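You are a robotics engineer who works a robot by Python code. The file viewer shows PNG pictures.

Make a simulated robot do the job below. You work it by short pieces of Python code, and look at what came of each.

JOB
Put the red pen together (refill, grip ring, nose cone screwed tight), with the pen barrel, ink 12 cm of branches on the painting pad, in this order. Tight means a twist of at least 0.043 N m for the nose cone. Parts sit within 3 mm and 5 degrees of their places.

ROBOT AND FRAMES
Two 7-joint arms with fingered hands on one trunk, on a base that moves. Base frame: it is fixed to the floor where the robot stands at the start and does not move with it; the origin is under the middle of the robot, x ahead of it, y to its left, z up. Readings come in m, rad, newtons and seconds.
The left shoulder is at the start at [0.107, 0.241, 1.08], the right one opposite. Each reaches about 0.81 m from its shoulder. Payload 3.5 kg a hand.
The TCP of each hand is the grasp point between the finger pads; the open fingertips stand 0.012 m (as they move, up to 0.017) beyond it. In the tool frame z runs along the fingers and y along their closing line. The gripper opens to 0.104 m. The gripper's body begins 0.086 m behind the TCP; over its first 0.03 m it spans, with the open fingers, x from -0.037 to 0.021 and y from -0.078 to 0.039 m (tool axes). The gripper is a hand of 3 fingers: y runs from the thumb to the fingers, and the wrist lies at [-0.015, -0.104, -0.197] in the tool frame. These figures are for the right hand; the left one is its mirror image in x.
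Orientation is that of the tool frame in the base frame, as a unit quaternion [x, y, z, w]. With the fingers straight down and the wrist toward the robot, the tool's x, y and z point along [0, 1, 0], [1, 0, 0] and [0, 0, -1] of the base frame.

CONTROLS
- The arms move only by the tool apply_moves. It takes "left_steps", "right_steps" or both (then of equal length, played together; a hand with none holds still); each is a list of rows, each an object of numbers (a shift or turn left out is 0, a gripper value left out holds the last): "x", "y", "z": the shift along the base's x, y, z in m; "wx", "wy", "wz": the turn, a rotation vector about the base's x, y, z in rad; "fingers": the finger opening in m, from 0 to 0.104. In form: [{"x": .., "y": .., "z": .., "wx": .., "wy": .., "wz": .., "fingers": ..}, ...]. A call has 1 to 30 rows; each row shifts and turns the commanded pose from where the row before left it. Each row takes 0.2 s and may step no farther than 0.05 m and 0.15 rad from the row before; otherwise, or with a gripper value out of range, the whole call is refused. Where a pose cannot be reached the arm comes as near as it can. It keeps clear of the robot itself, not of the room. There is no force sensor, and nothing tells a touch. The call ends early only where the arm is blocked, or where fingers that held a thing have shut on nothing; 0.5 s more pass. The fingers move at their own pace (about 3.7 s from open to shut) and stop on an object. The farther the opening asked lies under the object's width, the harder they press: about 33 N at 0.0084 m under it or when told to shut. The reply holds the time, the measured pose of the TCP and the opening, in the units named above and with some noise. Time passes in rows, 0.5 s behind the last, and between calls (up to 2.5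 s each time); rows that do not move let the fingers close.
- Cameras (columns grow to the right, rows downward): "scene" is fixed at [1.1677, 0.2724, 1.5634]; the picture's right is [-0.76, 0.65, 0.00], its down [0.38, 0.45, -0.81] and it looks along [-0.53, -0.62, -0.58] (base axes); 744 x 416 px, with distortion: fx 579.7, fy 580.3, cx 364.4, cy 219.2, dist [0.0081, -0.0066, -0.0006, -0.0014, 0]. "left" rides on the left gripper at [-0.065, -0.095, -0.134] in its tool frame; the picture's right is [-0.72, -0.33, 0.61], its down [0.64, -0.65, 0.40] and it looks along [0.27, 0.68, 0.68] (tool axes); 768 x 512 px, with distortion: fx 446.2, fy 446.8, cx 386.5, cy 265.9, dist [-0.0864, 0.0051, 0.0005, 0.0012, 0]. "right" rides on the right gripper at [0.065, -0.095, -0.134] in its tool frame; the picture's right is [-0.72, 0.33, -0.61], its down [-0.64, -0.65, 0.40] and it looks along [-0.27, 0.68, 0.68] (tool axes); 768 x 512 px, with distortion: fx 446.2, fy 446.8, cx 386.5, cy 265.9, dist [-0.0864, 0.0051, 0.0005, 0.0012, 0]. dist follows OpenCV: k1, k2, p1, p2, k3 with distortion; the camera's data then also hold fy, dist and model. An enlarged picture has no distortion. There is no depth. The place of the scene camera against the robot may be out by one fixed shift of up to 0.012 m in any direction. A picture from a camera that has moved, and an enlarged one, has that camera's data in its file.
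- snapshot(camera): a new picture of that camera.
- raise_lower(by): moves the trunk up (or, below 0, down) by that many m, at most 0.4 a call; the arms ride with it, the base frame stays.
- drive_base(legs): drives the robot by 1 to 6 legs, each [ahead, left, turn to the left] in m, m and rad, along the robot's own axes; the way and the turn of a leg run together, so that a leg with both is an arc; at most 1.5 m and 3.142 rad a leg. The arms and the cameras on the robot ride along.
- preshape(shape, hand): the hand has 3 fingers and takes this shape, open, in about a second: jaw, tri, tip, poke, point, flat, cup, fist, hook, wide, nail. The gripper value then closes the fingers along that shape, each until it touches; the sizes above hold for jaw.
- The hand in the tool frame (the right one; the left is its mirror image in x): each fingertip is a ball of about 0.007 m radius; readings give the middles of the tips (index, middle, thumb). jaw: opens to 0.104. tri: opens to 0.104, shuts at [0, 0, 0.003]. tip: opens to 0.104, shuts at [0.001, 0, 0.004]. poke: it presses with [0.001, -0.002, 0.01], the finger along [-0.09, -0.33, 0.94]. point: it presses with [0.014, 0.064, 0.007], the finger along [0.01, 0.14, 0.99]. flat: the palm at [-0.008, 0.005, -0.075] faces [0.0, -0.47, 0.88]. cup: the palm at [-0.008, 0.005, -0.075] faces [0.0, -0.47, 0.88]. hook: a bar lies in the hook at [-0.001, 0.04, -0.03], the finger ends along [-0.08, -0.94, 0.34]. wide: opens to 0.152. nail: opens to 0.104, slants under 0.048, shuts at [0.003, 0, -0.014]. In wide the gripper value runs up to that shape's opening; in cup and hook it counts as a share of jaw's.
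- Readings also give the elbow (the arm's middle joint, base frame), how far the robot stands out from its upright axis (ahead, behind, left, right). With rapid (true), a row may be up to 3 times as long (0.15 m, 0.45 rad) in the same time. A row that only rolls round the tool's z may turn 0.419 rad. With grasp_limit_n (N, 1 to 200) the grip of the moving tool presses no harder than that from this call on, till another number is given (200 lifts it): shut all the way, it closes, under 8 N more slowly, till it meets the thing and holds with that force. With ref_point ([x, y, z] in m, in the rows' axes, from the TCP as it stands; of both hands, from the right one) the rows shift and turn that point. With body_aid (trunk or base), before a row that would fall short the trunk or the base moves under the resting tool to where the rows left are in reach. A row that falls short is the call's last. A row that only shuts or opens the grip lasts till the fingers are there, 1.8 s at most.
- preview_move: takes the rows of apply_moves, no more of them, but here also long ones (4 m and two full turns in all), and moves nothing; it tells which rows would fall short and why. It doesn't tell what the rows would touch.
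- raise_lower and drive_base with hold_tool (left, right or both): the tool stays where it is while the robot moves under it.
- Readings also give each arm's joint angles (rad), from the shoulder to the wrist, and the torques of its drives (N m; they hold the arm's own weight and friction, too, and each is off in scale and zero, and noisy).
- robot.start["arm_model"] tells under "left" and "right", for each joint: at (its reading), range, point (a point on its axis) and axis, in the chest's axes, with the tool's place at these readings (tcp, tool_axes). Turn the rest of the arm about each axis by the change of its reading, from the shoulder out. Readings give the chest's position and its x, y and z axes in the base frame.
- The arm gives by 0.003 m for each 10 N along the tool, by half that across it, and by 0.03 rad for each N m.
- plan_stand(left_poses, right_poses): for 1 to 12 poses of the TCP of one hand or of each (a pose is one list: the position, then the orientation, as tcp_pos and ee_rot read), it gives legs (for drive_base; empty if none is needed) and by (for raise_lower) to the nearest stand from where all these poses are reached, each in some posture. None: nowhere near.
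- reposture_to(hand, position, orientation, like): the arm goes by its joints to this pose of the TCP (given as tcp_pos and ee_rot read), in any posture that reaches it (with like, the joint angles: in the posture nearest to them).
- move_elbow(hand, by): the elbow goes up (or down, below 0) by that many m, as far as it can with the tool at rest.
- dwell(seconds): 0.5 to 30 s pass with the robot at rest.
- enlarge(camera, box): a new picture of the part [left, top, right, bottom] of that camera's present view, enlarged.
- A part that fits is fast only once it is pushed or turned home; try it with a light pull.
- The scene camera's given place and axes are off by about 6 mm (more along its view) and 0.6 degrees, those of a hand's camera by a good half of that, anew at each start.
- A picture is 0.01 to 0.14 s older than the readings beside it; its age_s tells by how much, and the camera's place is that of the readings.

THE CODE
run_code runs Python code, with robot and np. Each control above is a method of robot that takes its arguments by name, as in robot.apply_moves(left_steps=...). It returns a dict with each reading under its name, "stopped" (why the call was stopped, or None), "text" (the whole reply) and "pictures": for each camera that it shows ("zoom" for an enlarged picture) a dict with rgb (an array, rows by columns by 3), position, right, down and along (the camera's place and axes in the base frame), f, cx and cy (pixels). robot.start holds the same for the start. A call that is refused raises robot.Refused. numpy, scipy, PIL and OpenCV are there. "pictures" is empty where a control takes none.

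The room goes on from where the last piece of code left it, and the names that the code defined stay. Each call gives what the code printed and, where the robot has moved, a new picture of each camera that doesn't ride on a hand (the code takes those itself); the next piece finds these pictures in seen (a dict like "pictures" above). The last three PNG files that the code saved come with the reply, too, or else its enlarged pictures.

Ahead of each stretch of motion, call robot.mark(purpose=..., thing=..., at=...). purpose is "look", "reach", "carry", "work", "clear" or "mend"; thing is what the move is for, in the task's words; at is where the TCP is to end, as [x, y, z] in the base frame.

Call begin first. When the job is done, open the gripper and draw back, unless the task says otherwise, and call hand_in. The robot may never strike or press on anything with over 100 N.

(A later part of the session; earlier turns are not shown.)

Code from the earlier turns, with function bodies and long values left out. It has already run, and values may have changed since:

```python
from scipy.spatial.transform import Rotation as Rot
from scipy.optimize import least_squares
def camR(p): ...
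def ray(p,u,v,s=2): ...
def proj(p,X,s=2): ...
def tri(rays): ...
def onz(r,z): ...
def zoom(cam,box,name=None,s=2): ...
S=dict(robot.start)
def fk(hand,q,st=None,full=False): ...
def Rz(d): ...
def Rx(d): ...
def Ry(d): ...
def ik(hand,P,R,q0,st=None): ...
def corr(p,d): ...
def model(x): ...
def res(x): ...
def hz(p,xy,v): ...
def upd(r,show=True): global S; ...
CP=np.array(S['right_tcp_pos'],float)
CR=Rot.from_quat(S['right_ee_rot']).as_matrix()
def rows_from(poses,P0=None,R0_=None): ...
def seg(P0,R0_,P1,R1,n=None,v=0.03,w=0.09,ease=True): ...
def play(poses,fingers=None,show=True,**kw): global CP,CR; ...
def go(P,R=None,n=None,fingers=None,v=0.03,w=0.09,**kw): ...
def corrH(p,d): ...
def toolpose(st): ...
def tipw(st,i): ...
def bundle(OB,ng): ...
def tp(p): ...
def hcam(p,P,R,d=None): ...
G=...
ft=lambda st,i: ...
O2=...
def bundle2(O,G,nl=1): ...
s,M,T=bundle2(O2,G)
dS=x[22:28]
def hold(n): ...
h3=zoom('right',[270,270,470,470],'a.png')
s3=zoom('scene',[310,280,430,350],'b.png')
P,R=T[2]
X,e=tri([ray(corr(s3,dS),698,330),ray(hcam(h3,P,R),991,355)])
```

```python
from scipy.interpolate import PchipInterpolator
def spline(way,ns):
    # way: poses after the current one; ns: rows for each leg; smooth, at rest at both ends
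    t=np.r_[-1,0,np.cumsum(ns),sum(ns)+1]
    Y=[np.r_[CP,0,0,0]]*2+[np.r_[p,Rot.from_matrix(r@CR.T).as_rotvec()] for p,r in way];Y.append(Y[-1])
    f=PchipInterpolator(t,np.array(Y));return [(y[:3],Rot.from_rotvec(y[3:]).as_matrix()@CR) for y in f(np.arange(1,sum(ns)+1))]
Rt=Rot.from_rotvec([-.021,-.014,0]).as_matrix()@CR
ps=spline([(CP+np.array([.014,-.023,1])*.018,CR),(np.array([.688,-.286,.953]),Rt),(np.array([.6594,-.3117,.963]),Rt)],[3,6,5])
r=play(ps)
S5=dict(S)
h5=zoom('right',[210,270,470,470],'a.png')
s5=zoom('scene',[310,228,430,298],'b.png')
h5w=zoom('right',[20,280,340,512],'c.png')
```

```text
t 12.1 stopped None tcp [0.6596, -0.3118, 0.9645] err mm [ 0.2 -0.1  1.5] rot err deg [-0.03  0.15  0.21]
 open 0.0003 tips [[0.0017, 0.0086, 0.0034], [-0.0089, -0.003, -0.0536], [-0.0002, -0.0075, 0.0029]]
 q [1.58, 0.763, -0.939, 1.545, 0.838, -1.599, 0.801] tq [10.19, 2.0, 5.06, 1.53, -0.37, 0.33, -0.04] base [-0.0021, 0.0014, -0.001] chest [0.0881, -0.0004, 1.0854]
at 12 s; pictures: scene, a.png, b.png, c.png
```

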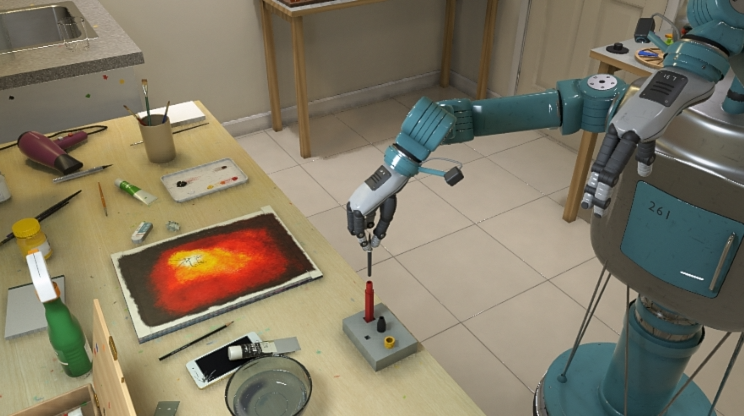

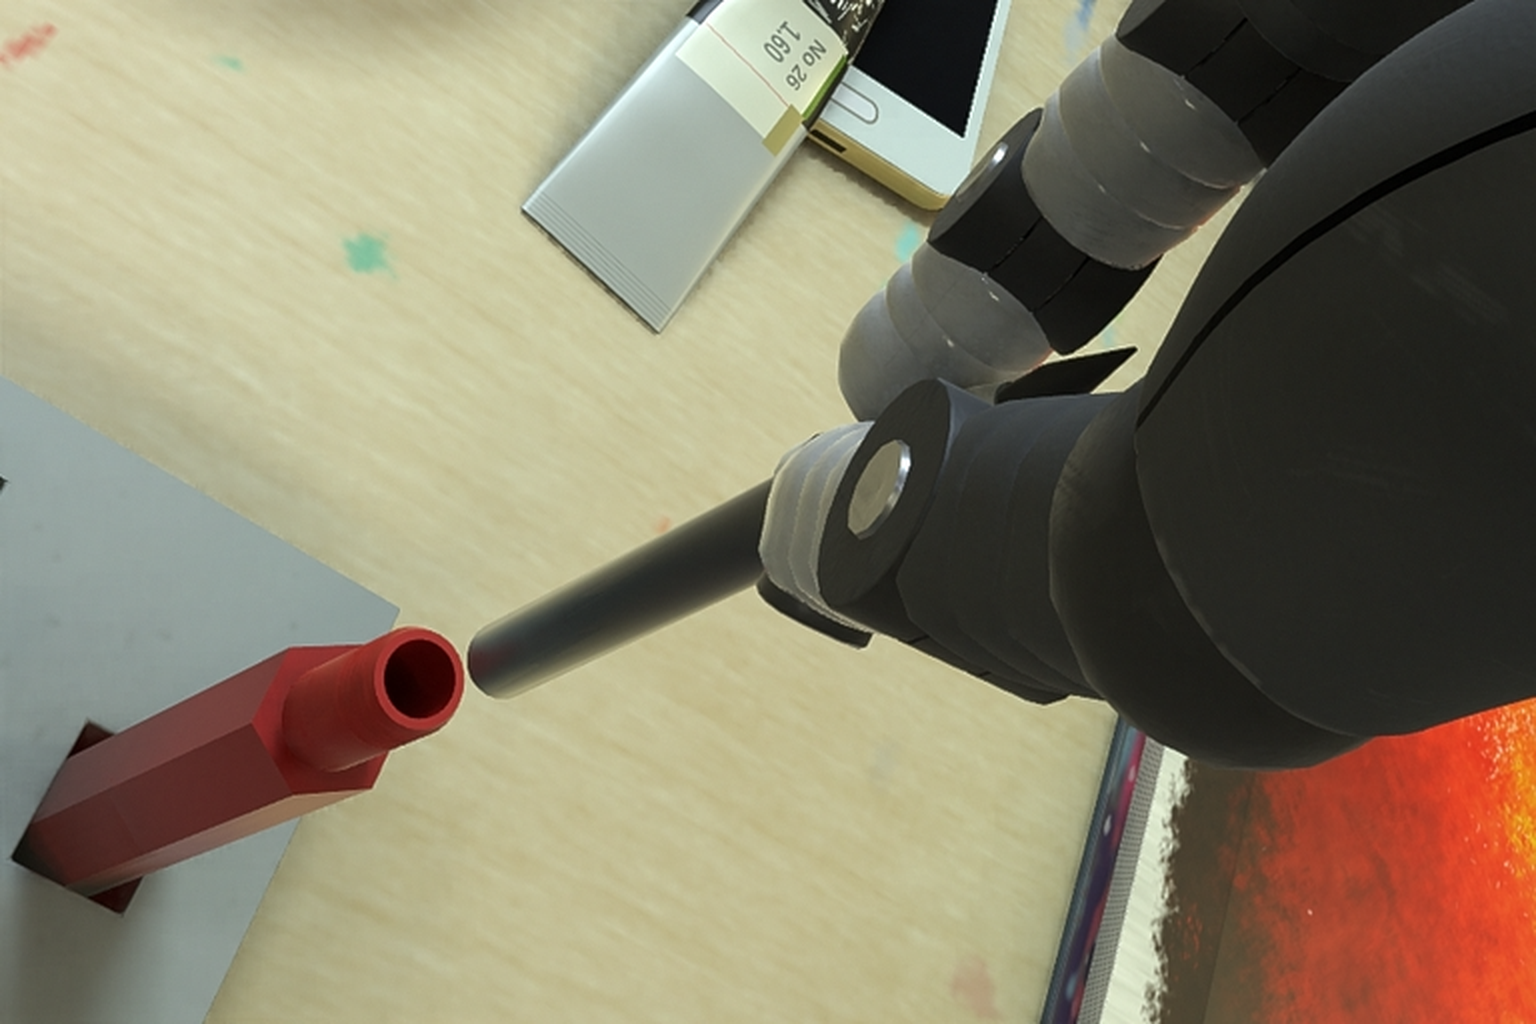

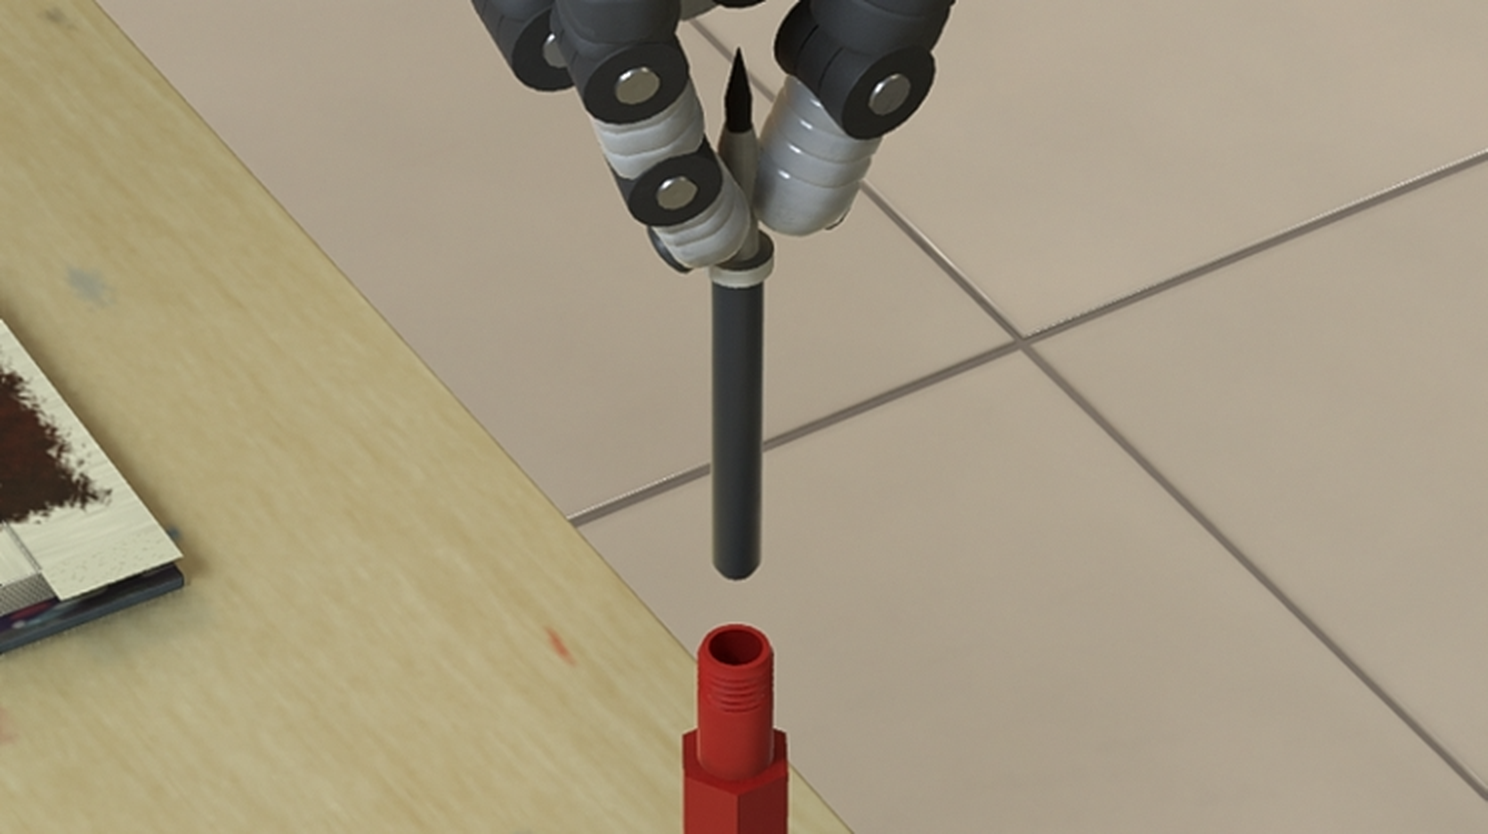

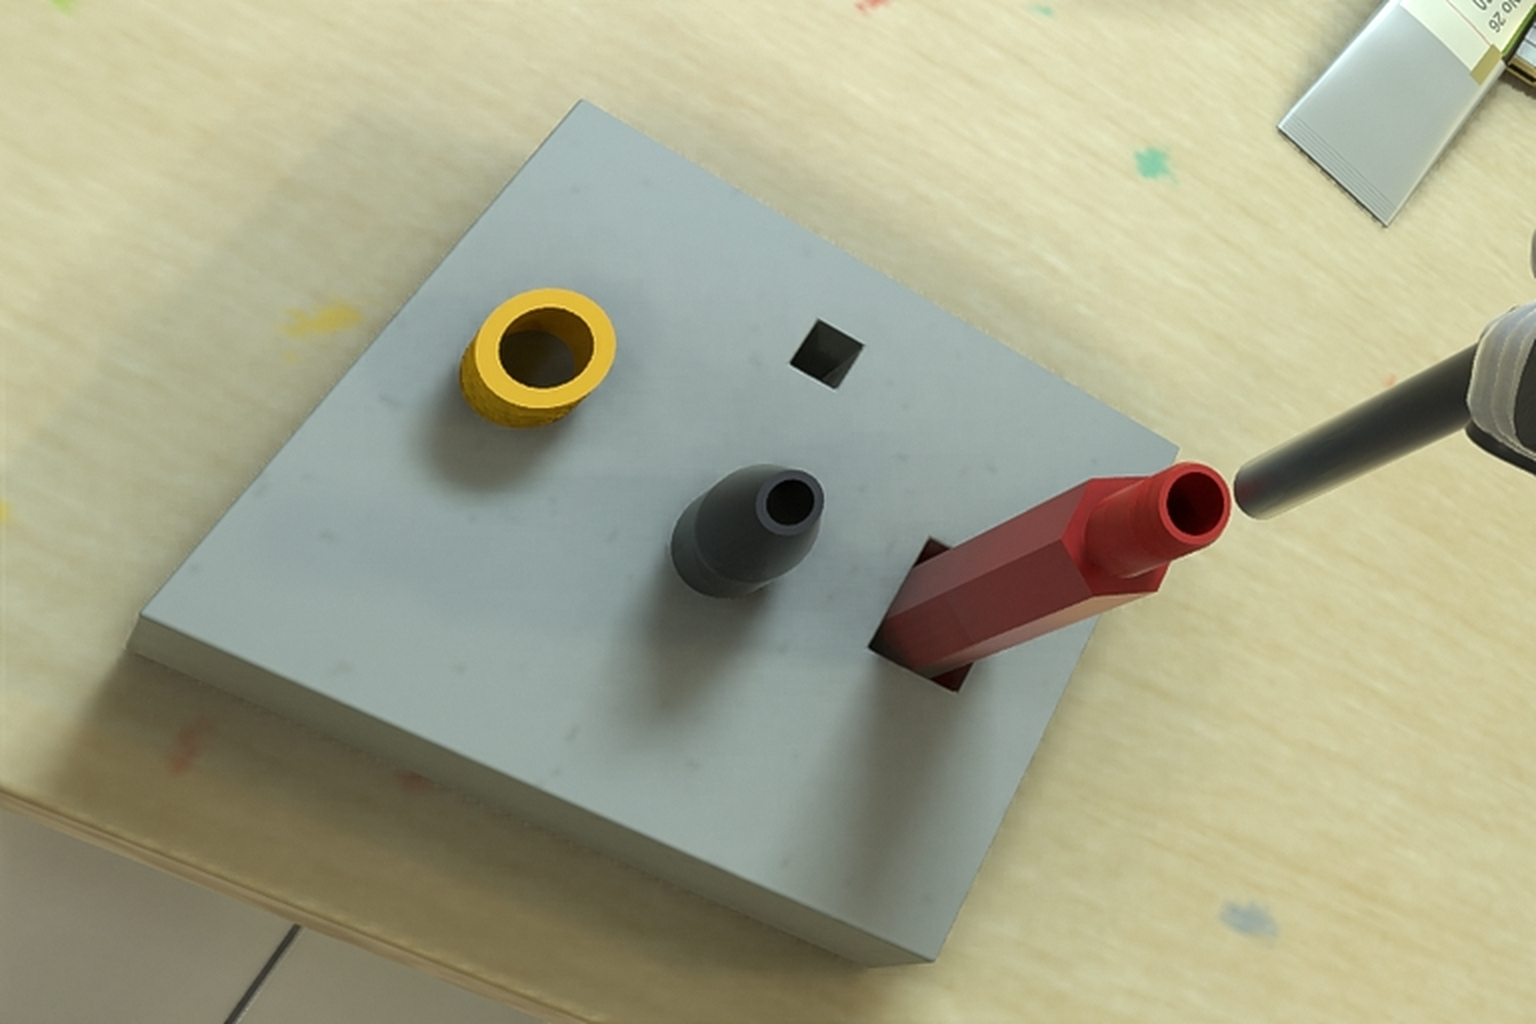

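```python
from scipy.ndimage import map_coordinates,gaussian_filter
G.append(dict(pic=tp(h5),rd=toolpose(S5),cmd=(CP.copy(),CR.copy())))
O2+=[(k,h5w,u,v,1.2,3) for k,u,v in [('c_pp',582,98),('c_mp',139,613),('c_mm',935,962),('c_pm',1179,447),('b_mp',126,650),('ring',545.5,348),('cone',790,501),('barrel',1194.5,503),('r_pp',819,318),('r_mp',789,363),('r_mm',836,390),('r_pm',865,344),('s_pp',930,536),('s_mp',866,648),('s_mm',957,693)]]
O2+=[('barrel',h5,419.5,679,1.2,3),('c_pm',h5,400,608,1.2,3),('barrel',s5,735.5,646.5,1,'S')]
s,M,T=bundle2(O2,G);x=s.x
print(x[:7],x[7:19].reshape(4,3),x[19:22],x[22:40].reshape(-1,6),x[40:43],x[43:].reshape(-1,6),sep='\n');print(s.fun[2*len(O2)-36:2*len(O2)].round(1))
xb=x;dS=x[22:28];dH=x[28:34]
for k in ['ring','cone','barrel','tip']:print(k,M[k])
def edge(p,uv,nrm,w=5):
    im=gaussian_filter(p['rgb'].astype(float),(.7,.7,0));ts=np.arange(-w,w+.01,.1);out=[]
    for a,n in zip(uv,nrm):
        q=a+ts[:,None]*n
        v=np.array([map_coordinates(im[...,c],[q[:,1],q[:,0]],order=3,prefilter=False,mode='nearest') for c in range(3)])
        g=np.linalg.norm(np.gradient(v,axis=1),axis=0);out.append(q[np.argmax(g)])
    return np.array(out)
def rays_of(p,uv):return np.array([ray(p,u,v,1)[1] for u,v in uv])
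def line_edges(p,a,b,n=25,w=4):
    a=(np.array(a)+.5)/2-.5;b=(np.array(b)+.5)/2-.5;d=(b-a)/np.linalg.norm(b-a)
    return rays_of(p,edge(p,np.linspace(a,b,n),[np.array([-d[1],d[0]])]*n,w))
def fit_cyl(views,P0,r0):
    # views: [(cam,[(a,b),..])]; gives axis point at P0's z, direction, radii
    E=[(p['position'],np.vstack([line_edges(p,*l) for l in ls])) for p,ls in views]
    def f(x):
        A=np.r_[x[:2],P0[2]];d=np.r_[x[2:4],1];out=[]
        for i,(o,D) in enumerate(E):
            n=np.cross(D,d);n/=np.linalg.norm(n,axis=1)[:,None];out+=list(abs(n@(A-o))-x[4+i])
        return np.array(out)*1000
    s=least_squares(f,np.r_[P0[:2],0,0,[r0]*len(E)],loss='soft_l1',f_scale=.05,x_scale='jac');x=s.x
    return np.r_[x[:2],P0[2]],np.r_[x[2:4],1],x[4:],s.fun.std()
H=hcam(h5,*T[3]);Sc=corr(s5,dS)
B,e=tri([ray(H,419.5,679),ray(Sc,735.5,646.5)]);print('mouth',B,e)
print(fit_cyl([(H,[((490,626),(750,491)),((515,693),(745,589))]),(Sc,[((712,300),(712,555)),((764,300),(761,555))])],B,.0036))
print('barrel neck',fit_cyl([(H,[((310,672),(380,638)),((350,764),(420,736))]),(Sc,[((698,665),(698,725)),((774,665),(773,725))])],B,.0056))
print('tip',tri([ray(H,1138,348),ray(Sc,739,46)]));print('end',tri([ray(H,499,664),ray(Sc,736.5,565)]))
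```

```text
[ 0.6657 -0.279   0.7809 -9.1249  0.0446  0.0596  0.0291]
[[ 0.0039  0.0403  0.013 ]
 [-0.0045  0.0007  0.0302]
 [ 0.0001 -0.035   0.0918]
 [ 0.028   0.0039  0.0741]]
[0.0097 0.0084 0.0045]
[[ 0.0104  0.0034  0.0112 -0.0018  0.0024 -0.0038]
 [ 0.0026 -0.0021 -0.0018  0.006   0.0042  0.0016]
 [ 0.0004  0.0001  0.0007  0.0005  0.0001  0.0014]]
[-0.0021  0.0038 -0.0311]
[[ 0.0005  0.0001  0.0009 -0.0007 -0.0009  0.0006]
 [ 0.0003 -0.0005  0.0008  0.0015  0.0003  0.0017]
 [ 0.0001  0.0006  0.0008  0.003   0.0008  0.0016]
 [ 0.0009  0.0003  0.0007 -0.0012  0.0001  0.003 ]]
[-1.1  0.8  0.2  1.1 -0.2 -1.   0.4  0.2 -0.1 -2.5 -0.1 -0.3 -0.2  0.7  0.3  0.  -0.2  0.1 -0.4  0.3  0.6 -0.   0.6  0.5 -0.2  0.4  1.  -0.   0.5 -0.  -0.7
 -0.6 -0.4  0.5  0.8  0.1]
ring [ 0.6759 -0.2398  0.7939]
cone [ 0.6613 -0.2776  0.811 ]
barrel [ 0.6602 -0.3135  0.8727]
tip [ 0.694  -0.2796  0.8549]
mouth [ 0.6602 -0.3137  0.8726] [0.0, 0.0]
(array([ 0.6586, -0.3155,  0.8726]), array([0.0239, 0.0234, 1.    ]), array([0.0037, 0.0037]), np.float64(0.08723935179212479))
barrel neck (array([ 0.6604, -0.3136,  0.8726]), array([0.0063, 0.0029, 1.    ]), array([0.0059, 0.0058]), np.float64(0.15935365244087363))
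tip (array([ 0.661 , -0.3131,  0.9871]), [0.1, 0.1])
end (array([ 0.6591, -0.3152,  0.8876]), [0.3, 0.3])
at 12 s; pictures: none, as the robot has not moved
```

```python
def about(X,Xn,rv,Pt):
    # commanded pose that takes point X (riding with the tool, whose true place is Pt) to Xn, turned by rv
    Q=Rot.from_rotvec(rv).as_matrix();return CP+(np.array(Xn)+Q@(Pt-X)-Pt),Q@CR
Pn,Rn=about(np.array([.6590,-.3152,.8876]),[.6602,-.3137,.8760],[.021,-.020,0],T[3][0]);print(Pn-CP)
r=go(Pn,Rn,n=4)
h6=zoom('right',[210,270,470,470],'a.png')
s6=zoom('scene',[310,228,430,298],'b.png')
```

```text
[-0.0003 -0.0001 -0.0115]
t 13.2 stopped None tcp [0.6585, -0.3104, 0.9519] err mm [-0.6  1.4  0.4] rot err deg [-0.4   0.2   0.31]
 open 0.0003 tips [[0.0017, 0.0086, 0.0034], [-0.0089, -0.003, -0.0536], [-0.0002, -0.0075, 0.0029]]
 q [1.557, 0.794, -0.96, 1.578, 0.846, -1.55, 0.836] tq [9.8, 2.52, 5.15, 1.08, -0.49, 0.44, -0.06] base [-0.0021, 0.0014, -0.001] chest [0.0883, -0.0004, 1.0851]
at 13 s; pictures: scene, a.png, b.png
```

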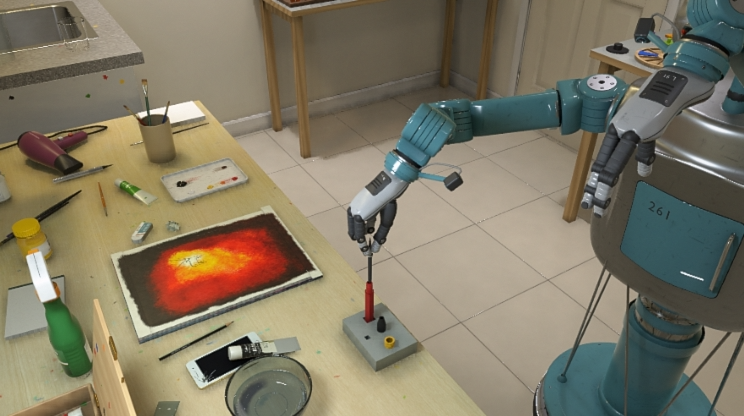

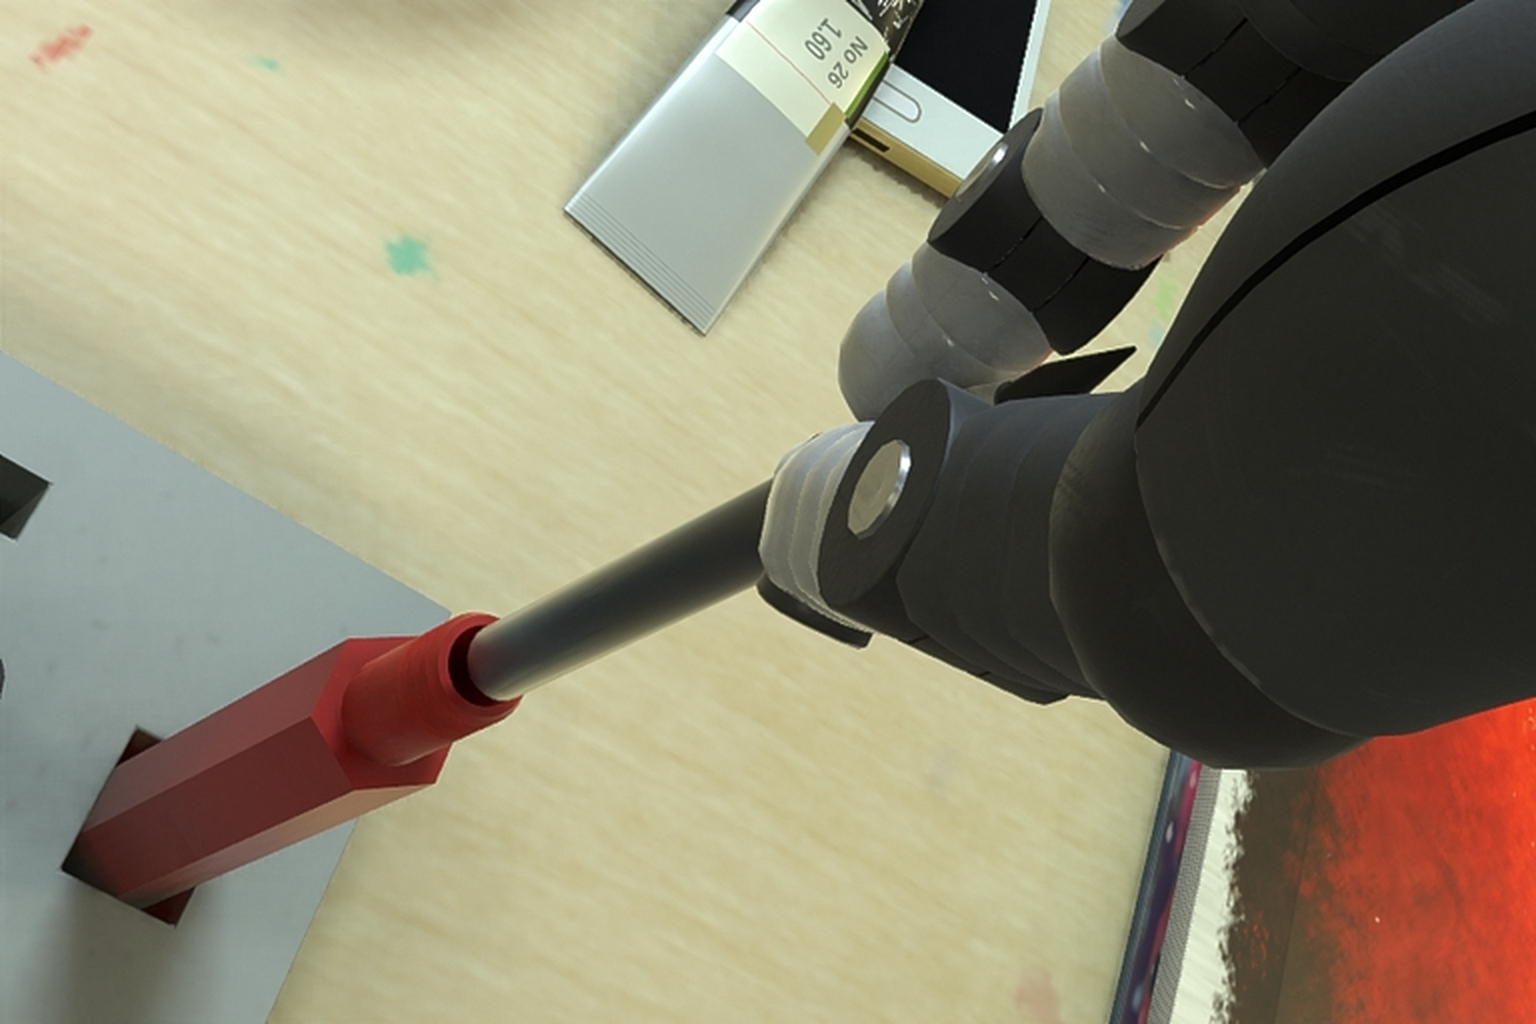

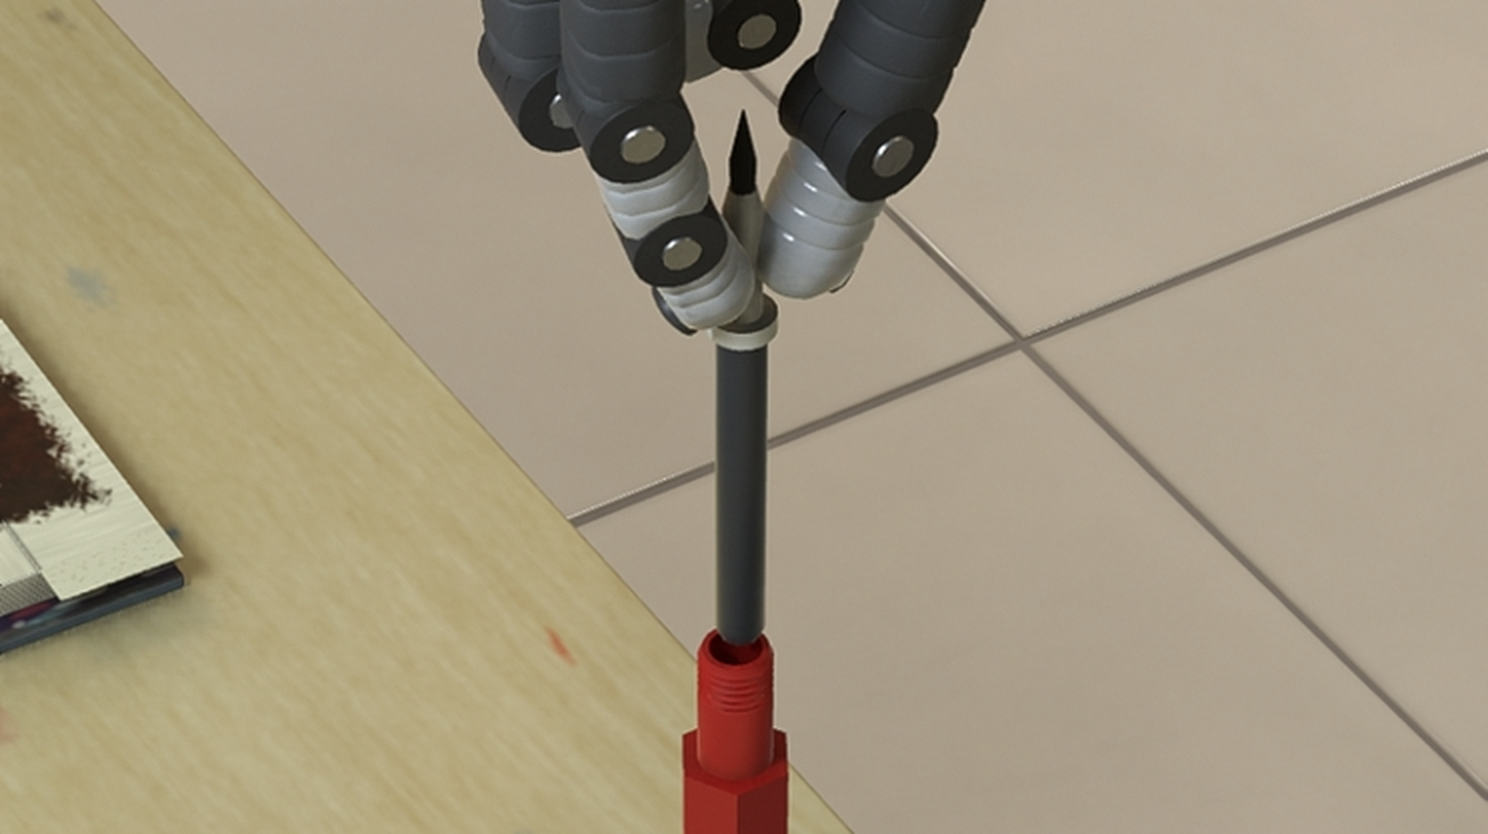

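```python
def pnp(obs,p,M_=None):
    M_=M_ or M
    Pp,Rp=tp(p)
    def f(x):
        P=CP+x[:3];R=Rot.from_rotvec(x[3:]).as_matrix()@CR;out=[]
        for k,u,v in obs:out+=list(proj(hcam(p,P,R),M_[k] if isinstance(k,str) else k)[0]-[u,v])
        return np.r_[out,(P-Pp)/.0008,Rot.from_matrix(R@Rp.T).as_rotvec()/.002,(x[:3]-xb[34:37])/.0006]
    s=least_squares(f,np.zeros(6),x_scale='jac');print('pnp d',s.x,'res',s.fun[:-9].round(1));return CP+s.x[:3],Rot.from_rotvec(s.x[3:]).as_matrix()@CR
T6=pnp([('barrel',487,665),('s_pp',136,724),('s_mp',60,868),('s_mm',177,927),('r_pm',52,483),('r_mm',15,541),('c_pm',452,613)],h6)
H=hcam(h6,*T6);Sc=corr(s6,dS)
A,d,rr,e=fit_cyl([(H,[((500,622),(750,491)),((530,687),(745,589))]),(Sc,[((716,360),(716,615)),((768,360),(765,615))])],B,.0036);print(A-B,d,rr,e)
c=B-A
if np.linalg.norm(c)<.0015:
    p0=CP+c+[0,0,-.001]
    r=play(seg(CP,CR,p0,CR,2)+seg(p0,CR,p0+[0,0,-.012],CR,4))
h7=zoom('right',[210,270,470,470],'a.png')
s7=zoom('scene',[310,228,430,298],'b.png')
```

```text
pnp d [ 0.0002  0.0009  0.0003 -0.0059  0.002   0.0025] res [-1.1 -0.7  1.2  2.5  0.2  1.4 -0.9 -0.4 -0.1 -0.6  1.2 -0.8 -0.8 -1.4]
[-0.0008  0.0001  0.    ] [0.0072 0.0052 1.    ] [0.0037 0.0037] 0.15093998514453183
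t 14.6 stopped None tcp [0.6586, -0.3121, 0.9397] err mm [-1.3 -0.2  1.2] rot err deg [-0.31  0.27  0.31]
 open 0.0003 tips [[0.0017, 0.0086, 0.0034], [-0.0089, -0.003, -0.0536], [-0.0002, -0.0075, 0.0029]]
 q [1.529, 0.801, -0.963, 1.587, 0.834, -1.525, 0.846] tq [9.84, 2.64, 5.0, 1.32, -0.53, 0.41, 0.02] base [-0.0021, 0.0014, -0.001] chest [0.0882, -0.0004, 1.0852]
at 15 s; pictures: scene, a.png, b.png
```

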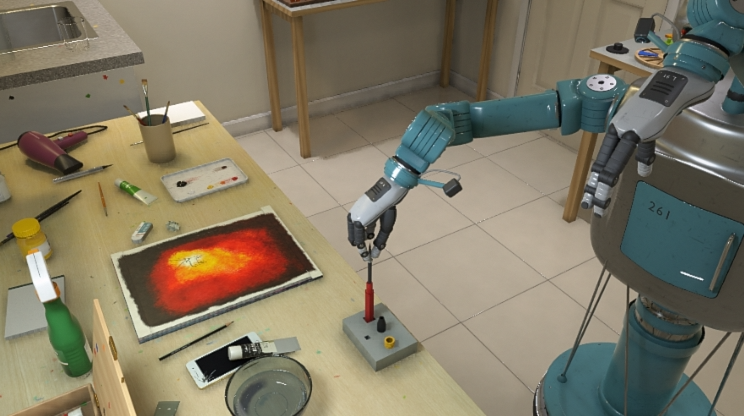

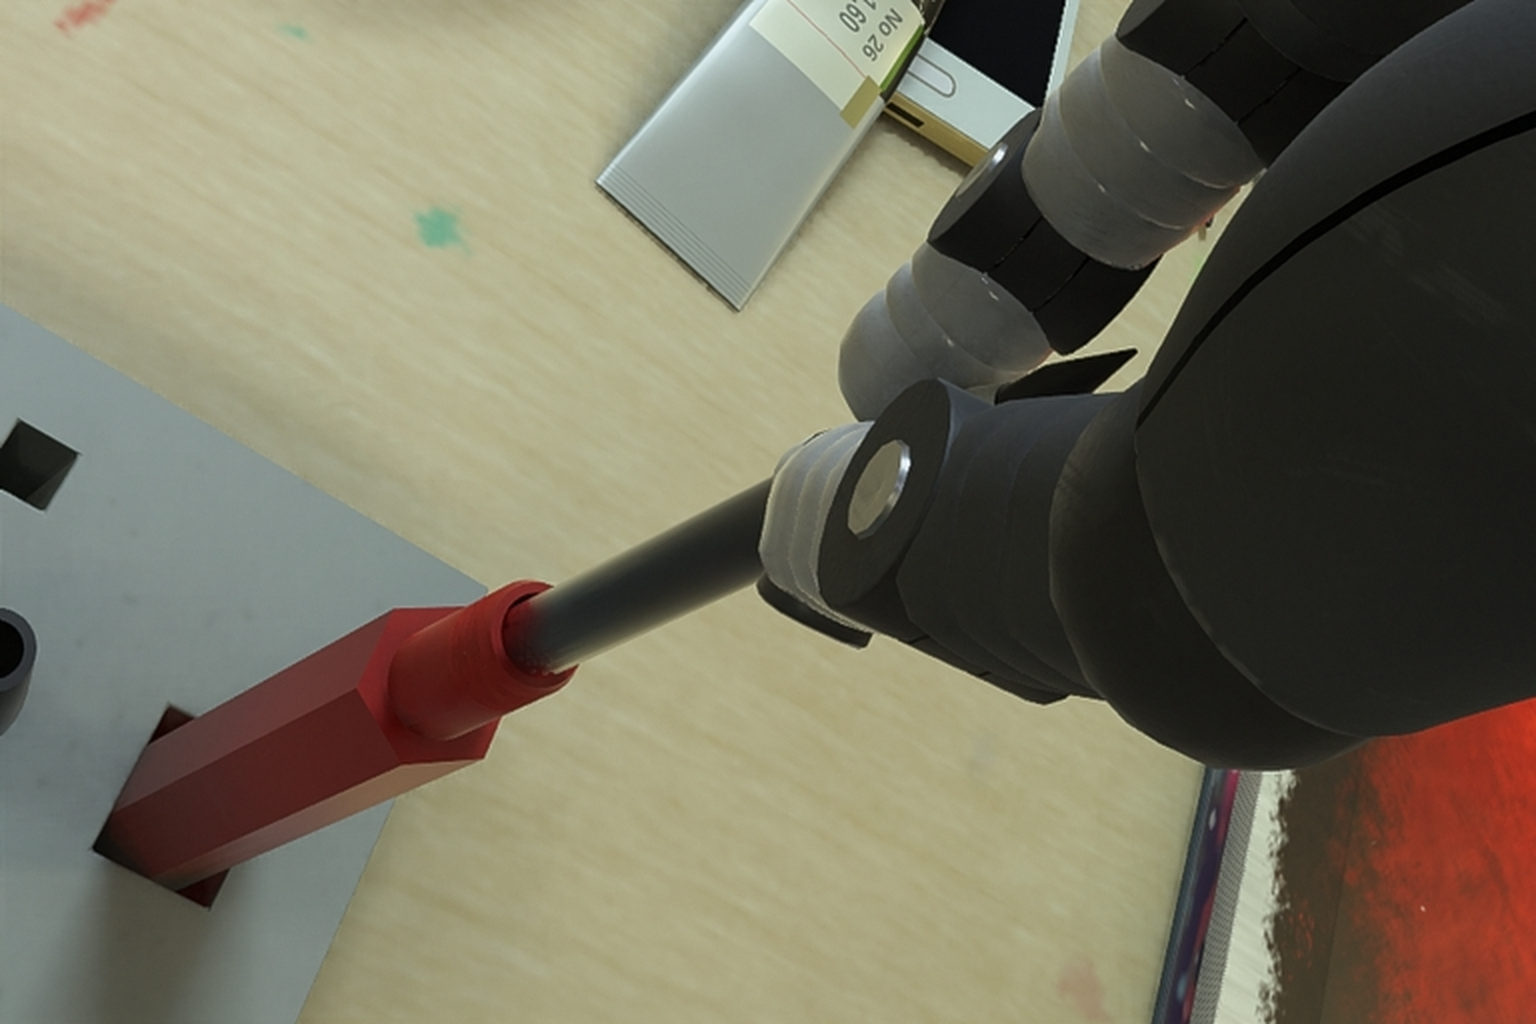

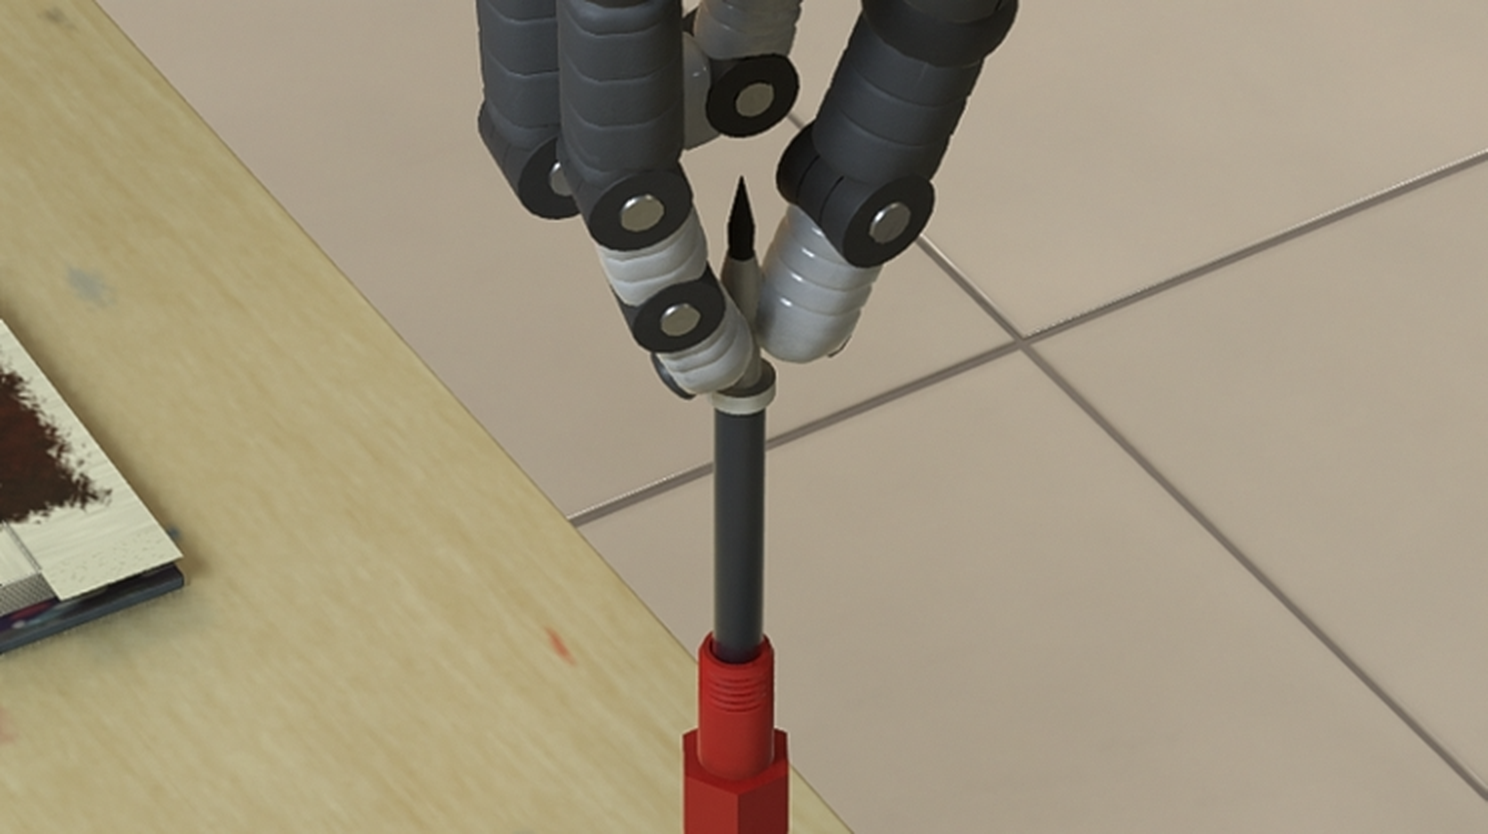

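```python
r=go(CP+[.0001,-.0005,-.047],n=9)
h8=zoom('right',[210,270,470,470],'a.png')
s8=zoom('scene',[310,245,430,315],'b.png')
Sc=corr(s8,dS);print(proj(Sc,B+[0,0,.0405]),proj(Sc,B))
```

```text
t 16.7 stopped None tcp [0.6614, -0.3124, 0.8938] err mm [1.4 0.  2.3] rot err deg [-0.31  0.27  0.31]
 open 0.0003 tips [[0.0008, 0.0093, 0.0047], [-0.0088, -0.0034, -0.0535], [0.0015, -0.0066, 0.0027]]
 q [1.429, 0.812, -0.979, 1.597, 0.778, -1.438, 0.88] tq [9.68, 2.34, 5.17, 1.95, -0.53, 0.33, 0.05] base [-0.0021, 0.0014, -0.001] chest [0.0883, -0.0004, 1.0852]
[[737.0809 239.3241]] [[735.5512 444.3399]]
at 17 s; pictures: scene, a.png, b.png
```

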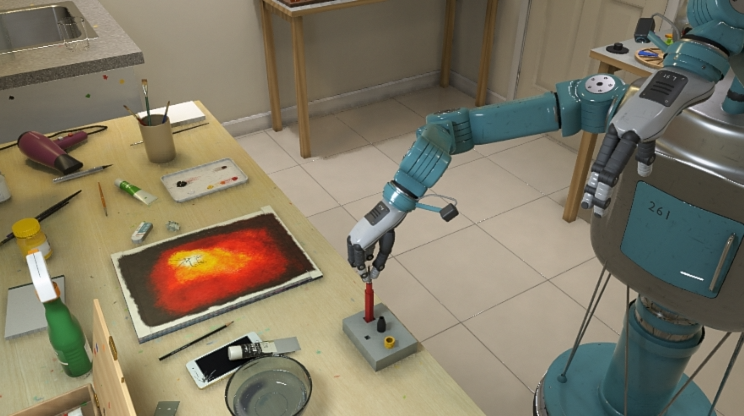

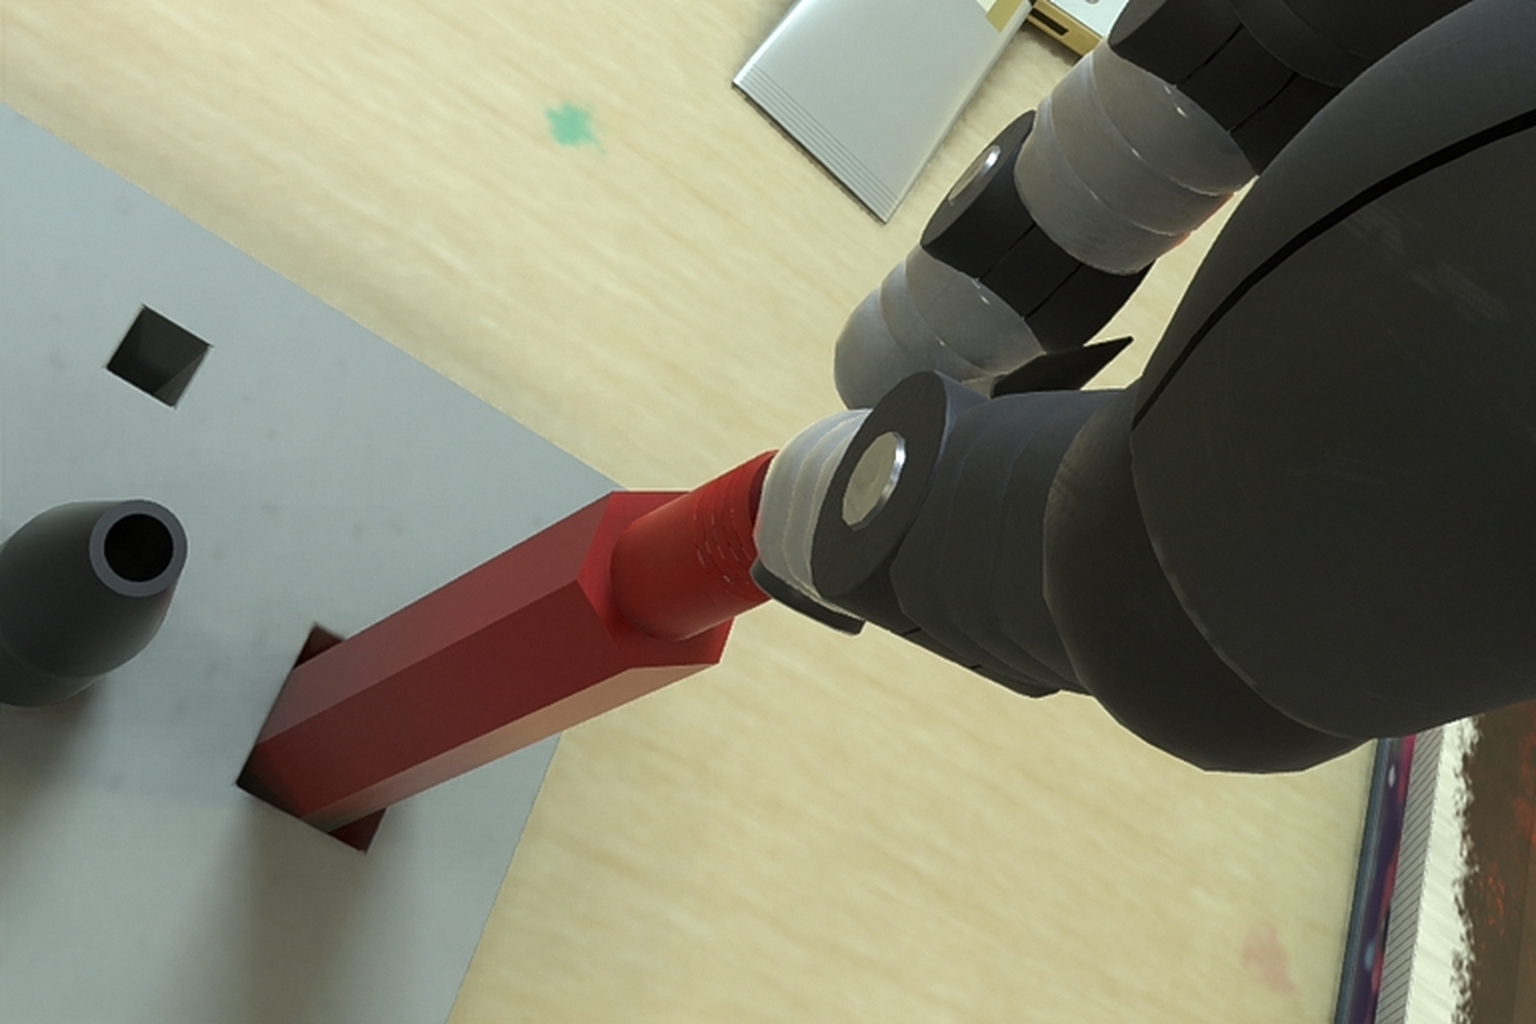

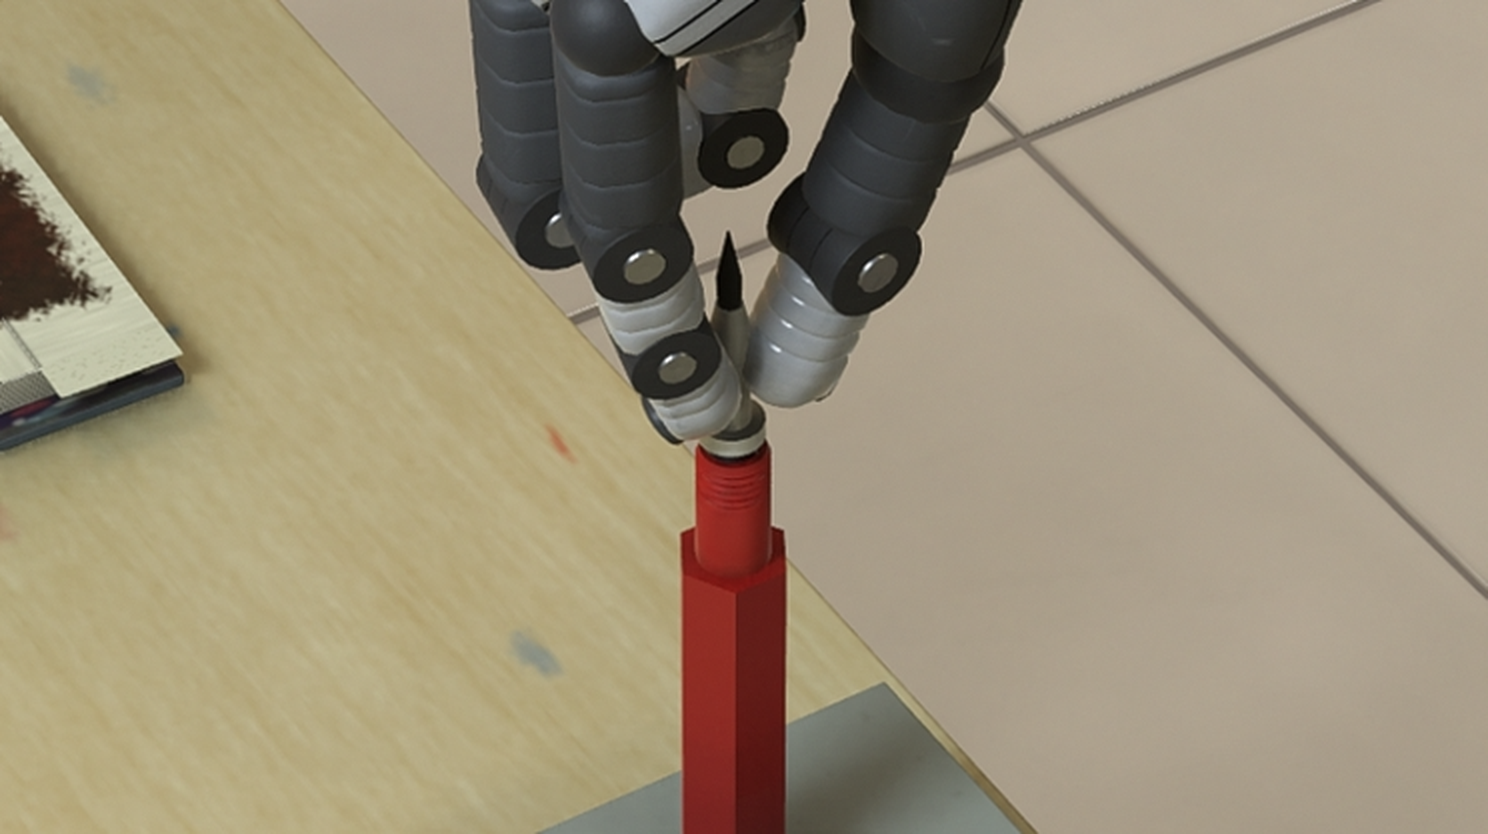

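```python
robot.mark(purpose='work',thing='refill',at=list(CP+[0,0,-.0045]))
r=go(CP+[-.0005,.0004,-.0048],n=4)
h9=zoom('right',[210,270,470,470],'a.png')
s9=zoom('scene',[310,245,430,315],'b.png')
```

```text
t 18.1 stopped None tcp [0.6588, -0.3132, 0.8882] err mm [-0.7 -1.2  1.5] rot err deg [-0.17  0.09  0.22]
 open 0.0003 tips [[0.0012, 0.0074, 0.0038], [-0.0088, -0.0034, -0.0535], [0.0015, -0.0066, 0.0027]]
 q [1.421, 0.815, -0.979, 1.599, 0.775, -1.431, 0.881] tq [8.84, 2.74, 4.55, 1.47, -0.33, 0.21, -0.01] base [-0.0021, 0.0014, -0.001] chest [0.0881, -0.0003, 1.0852]
at 18 s; pictures: scene, a.png, b.png
```

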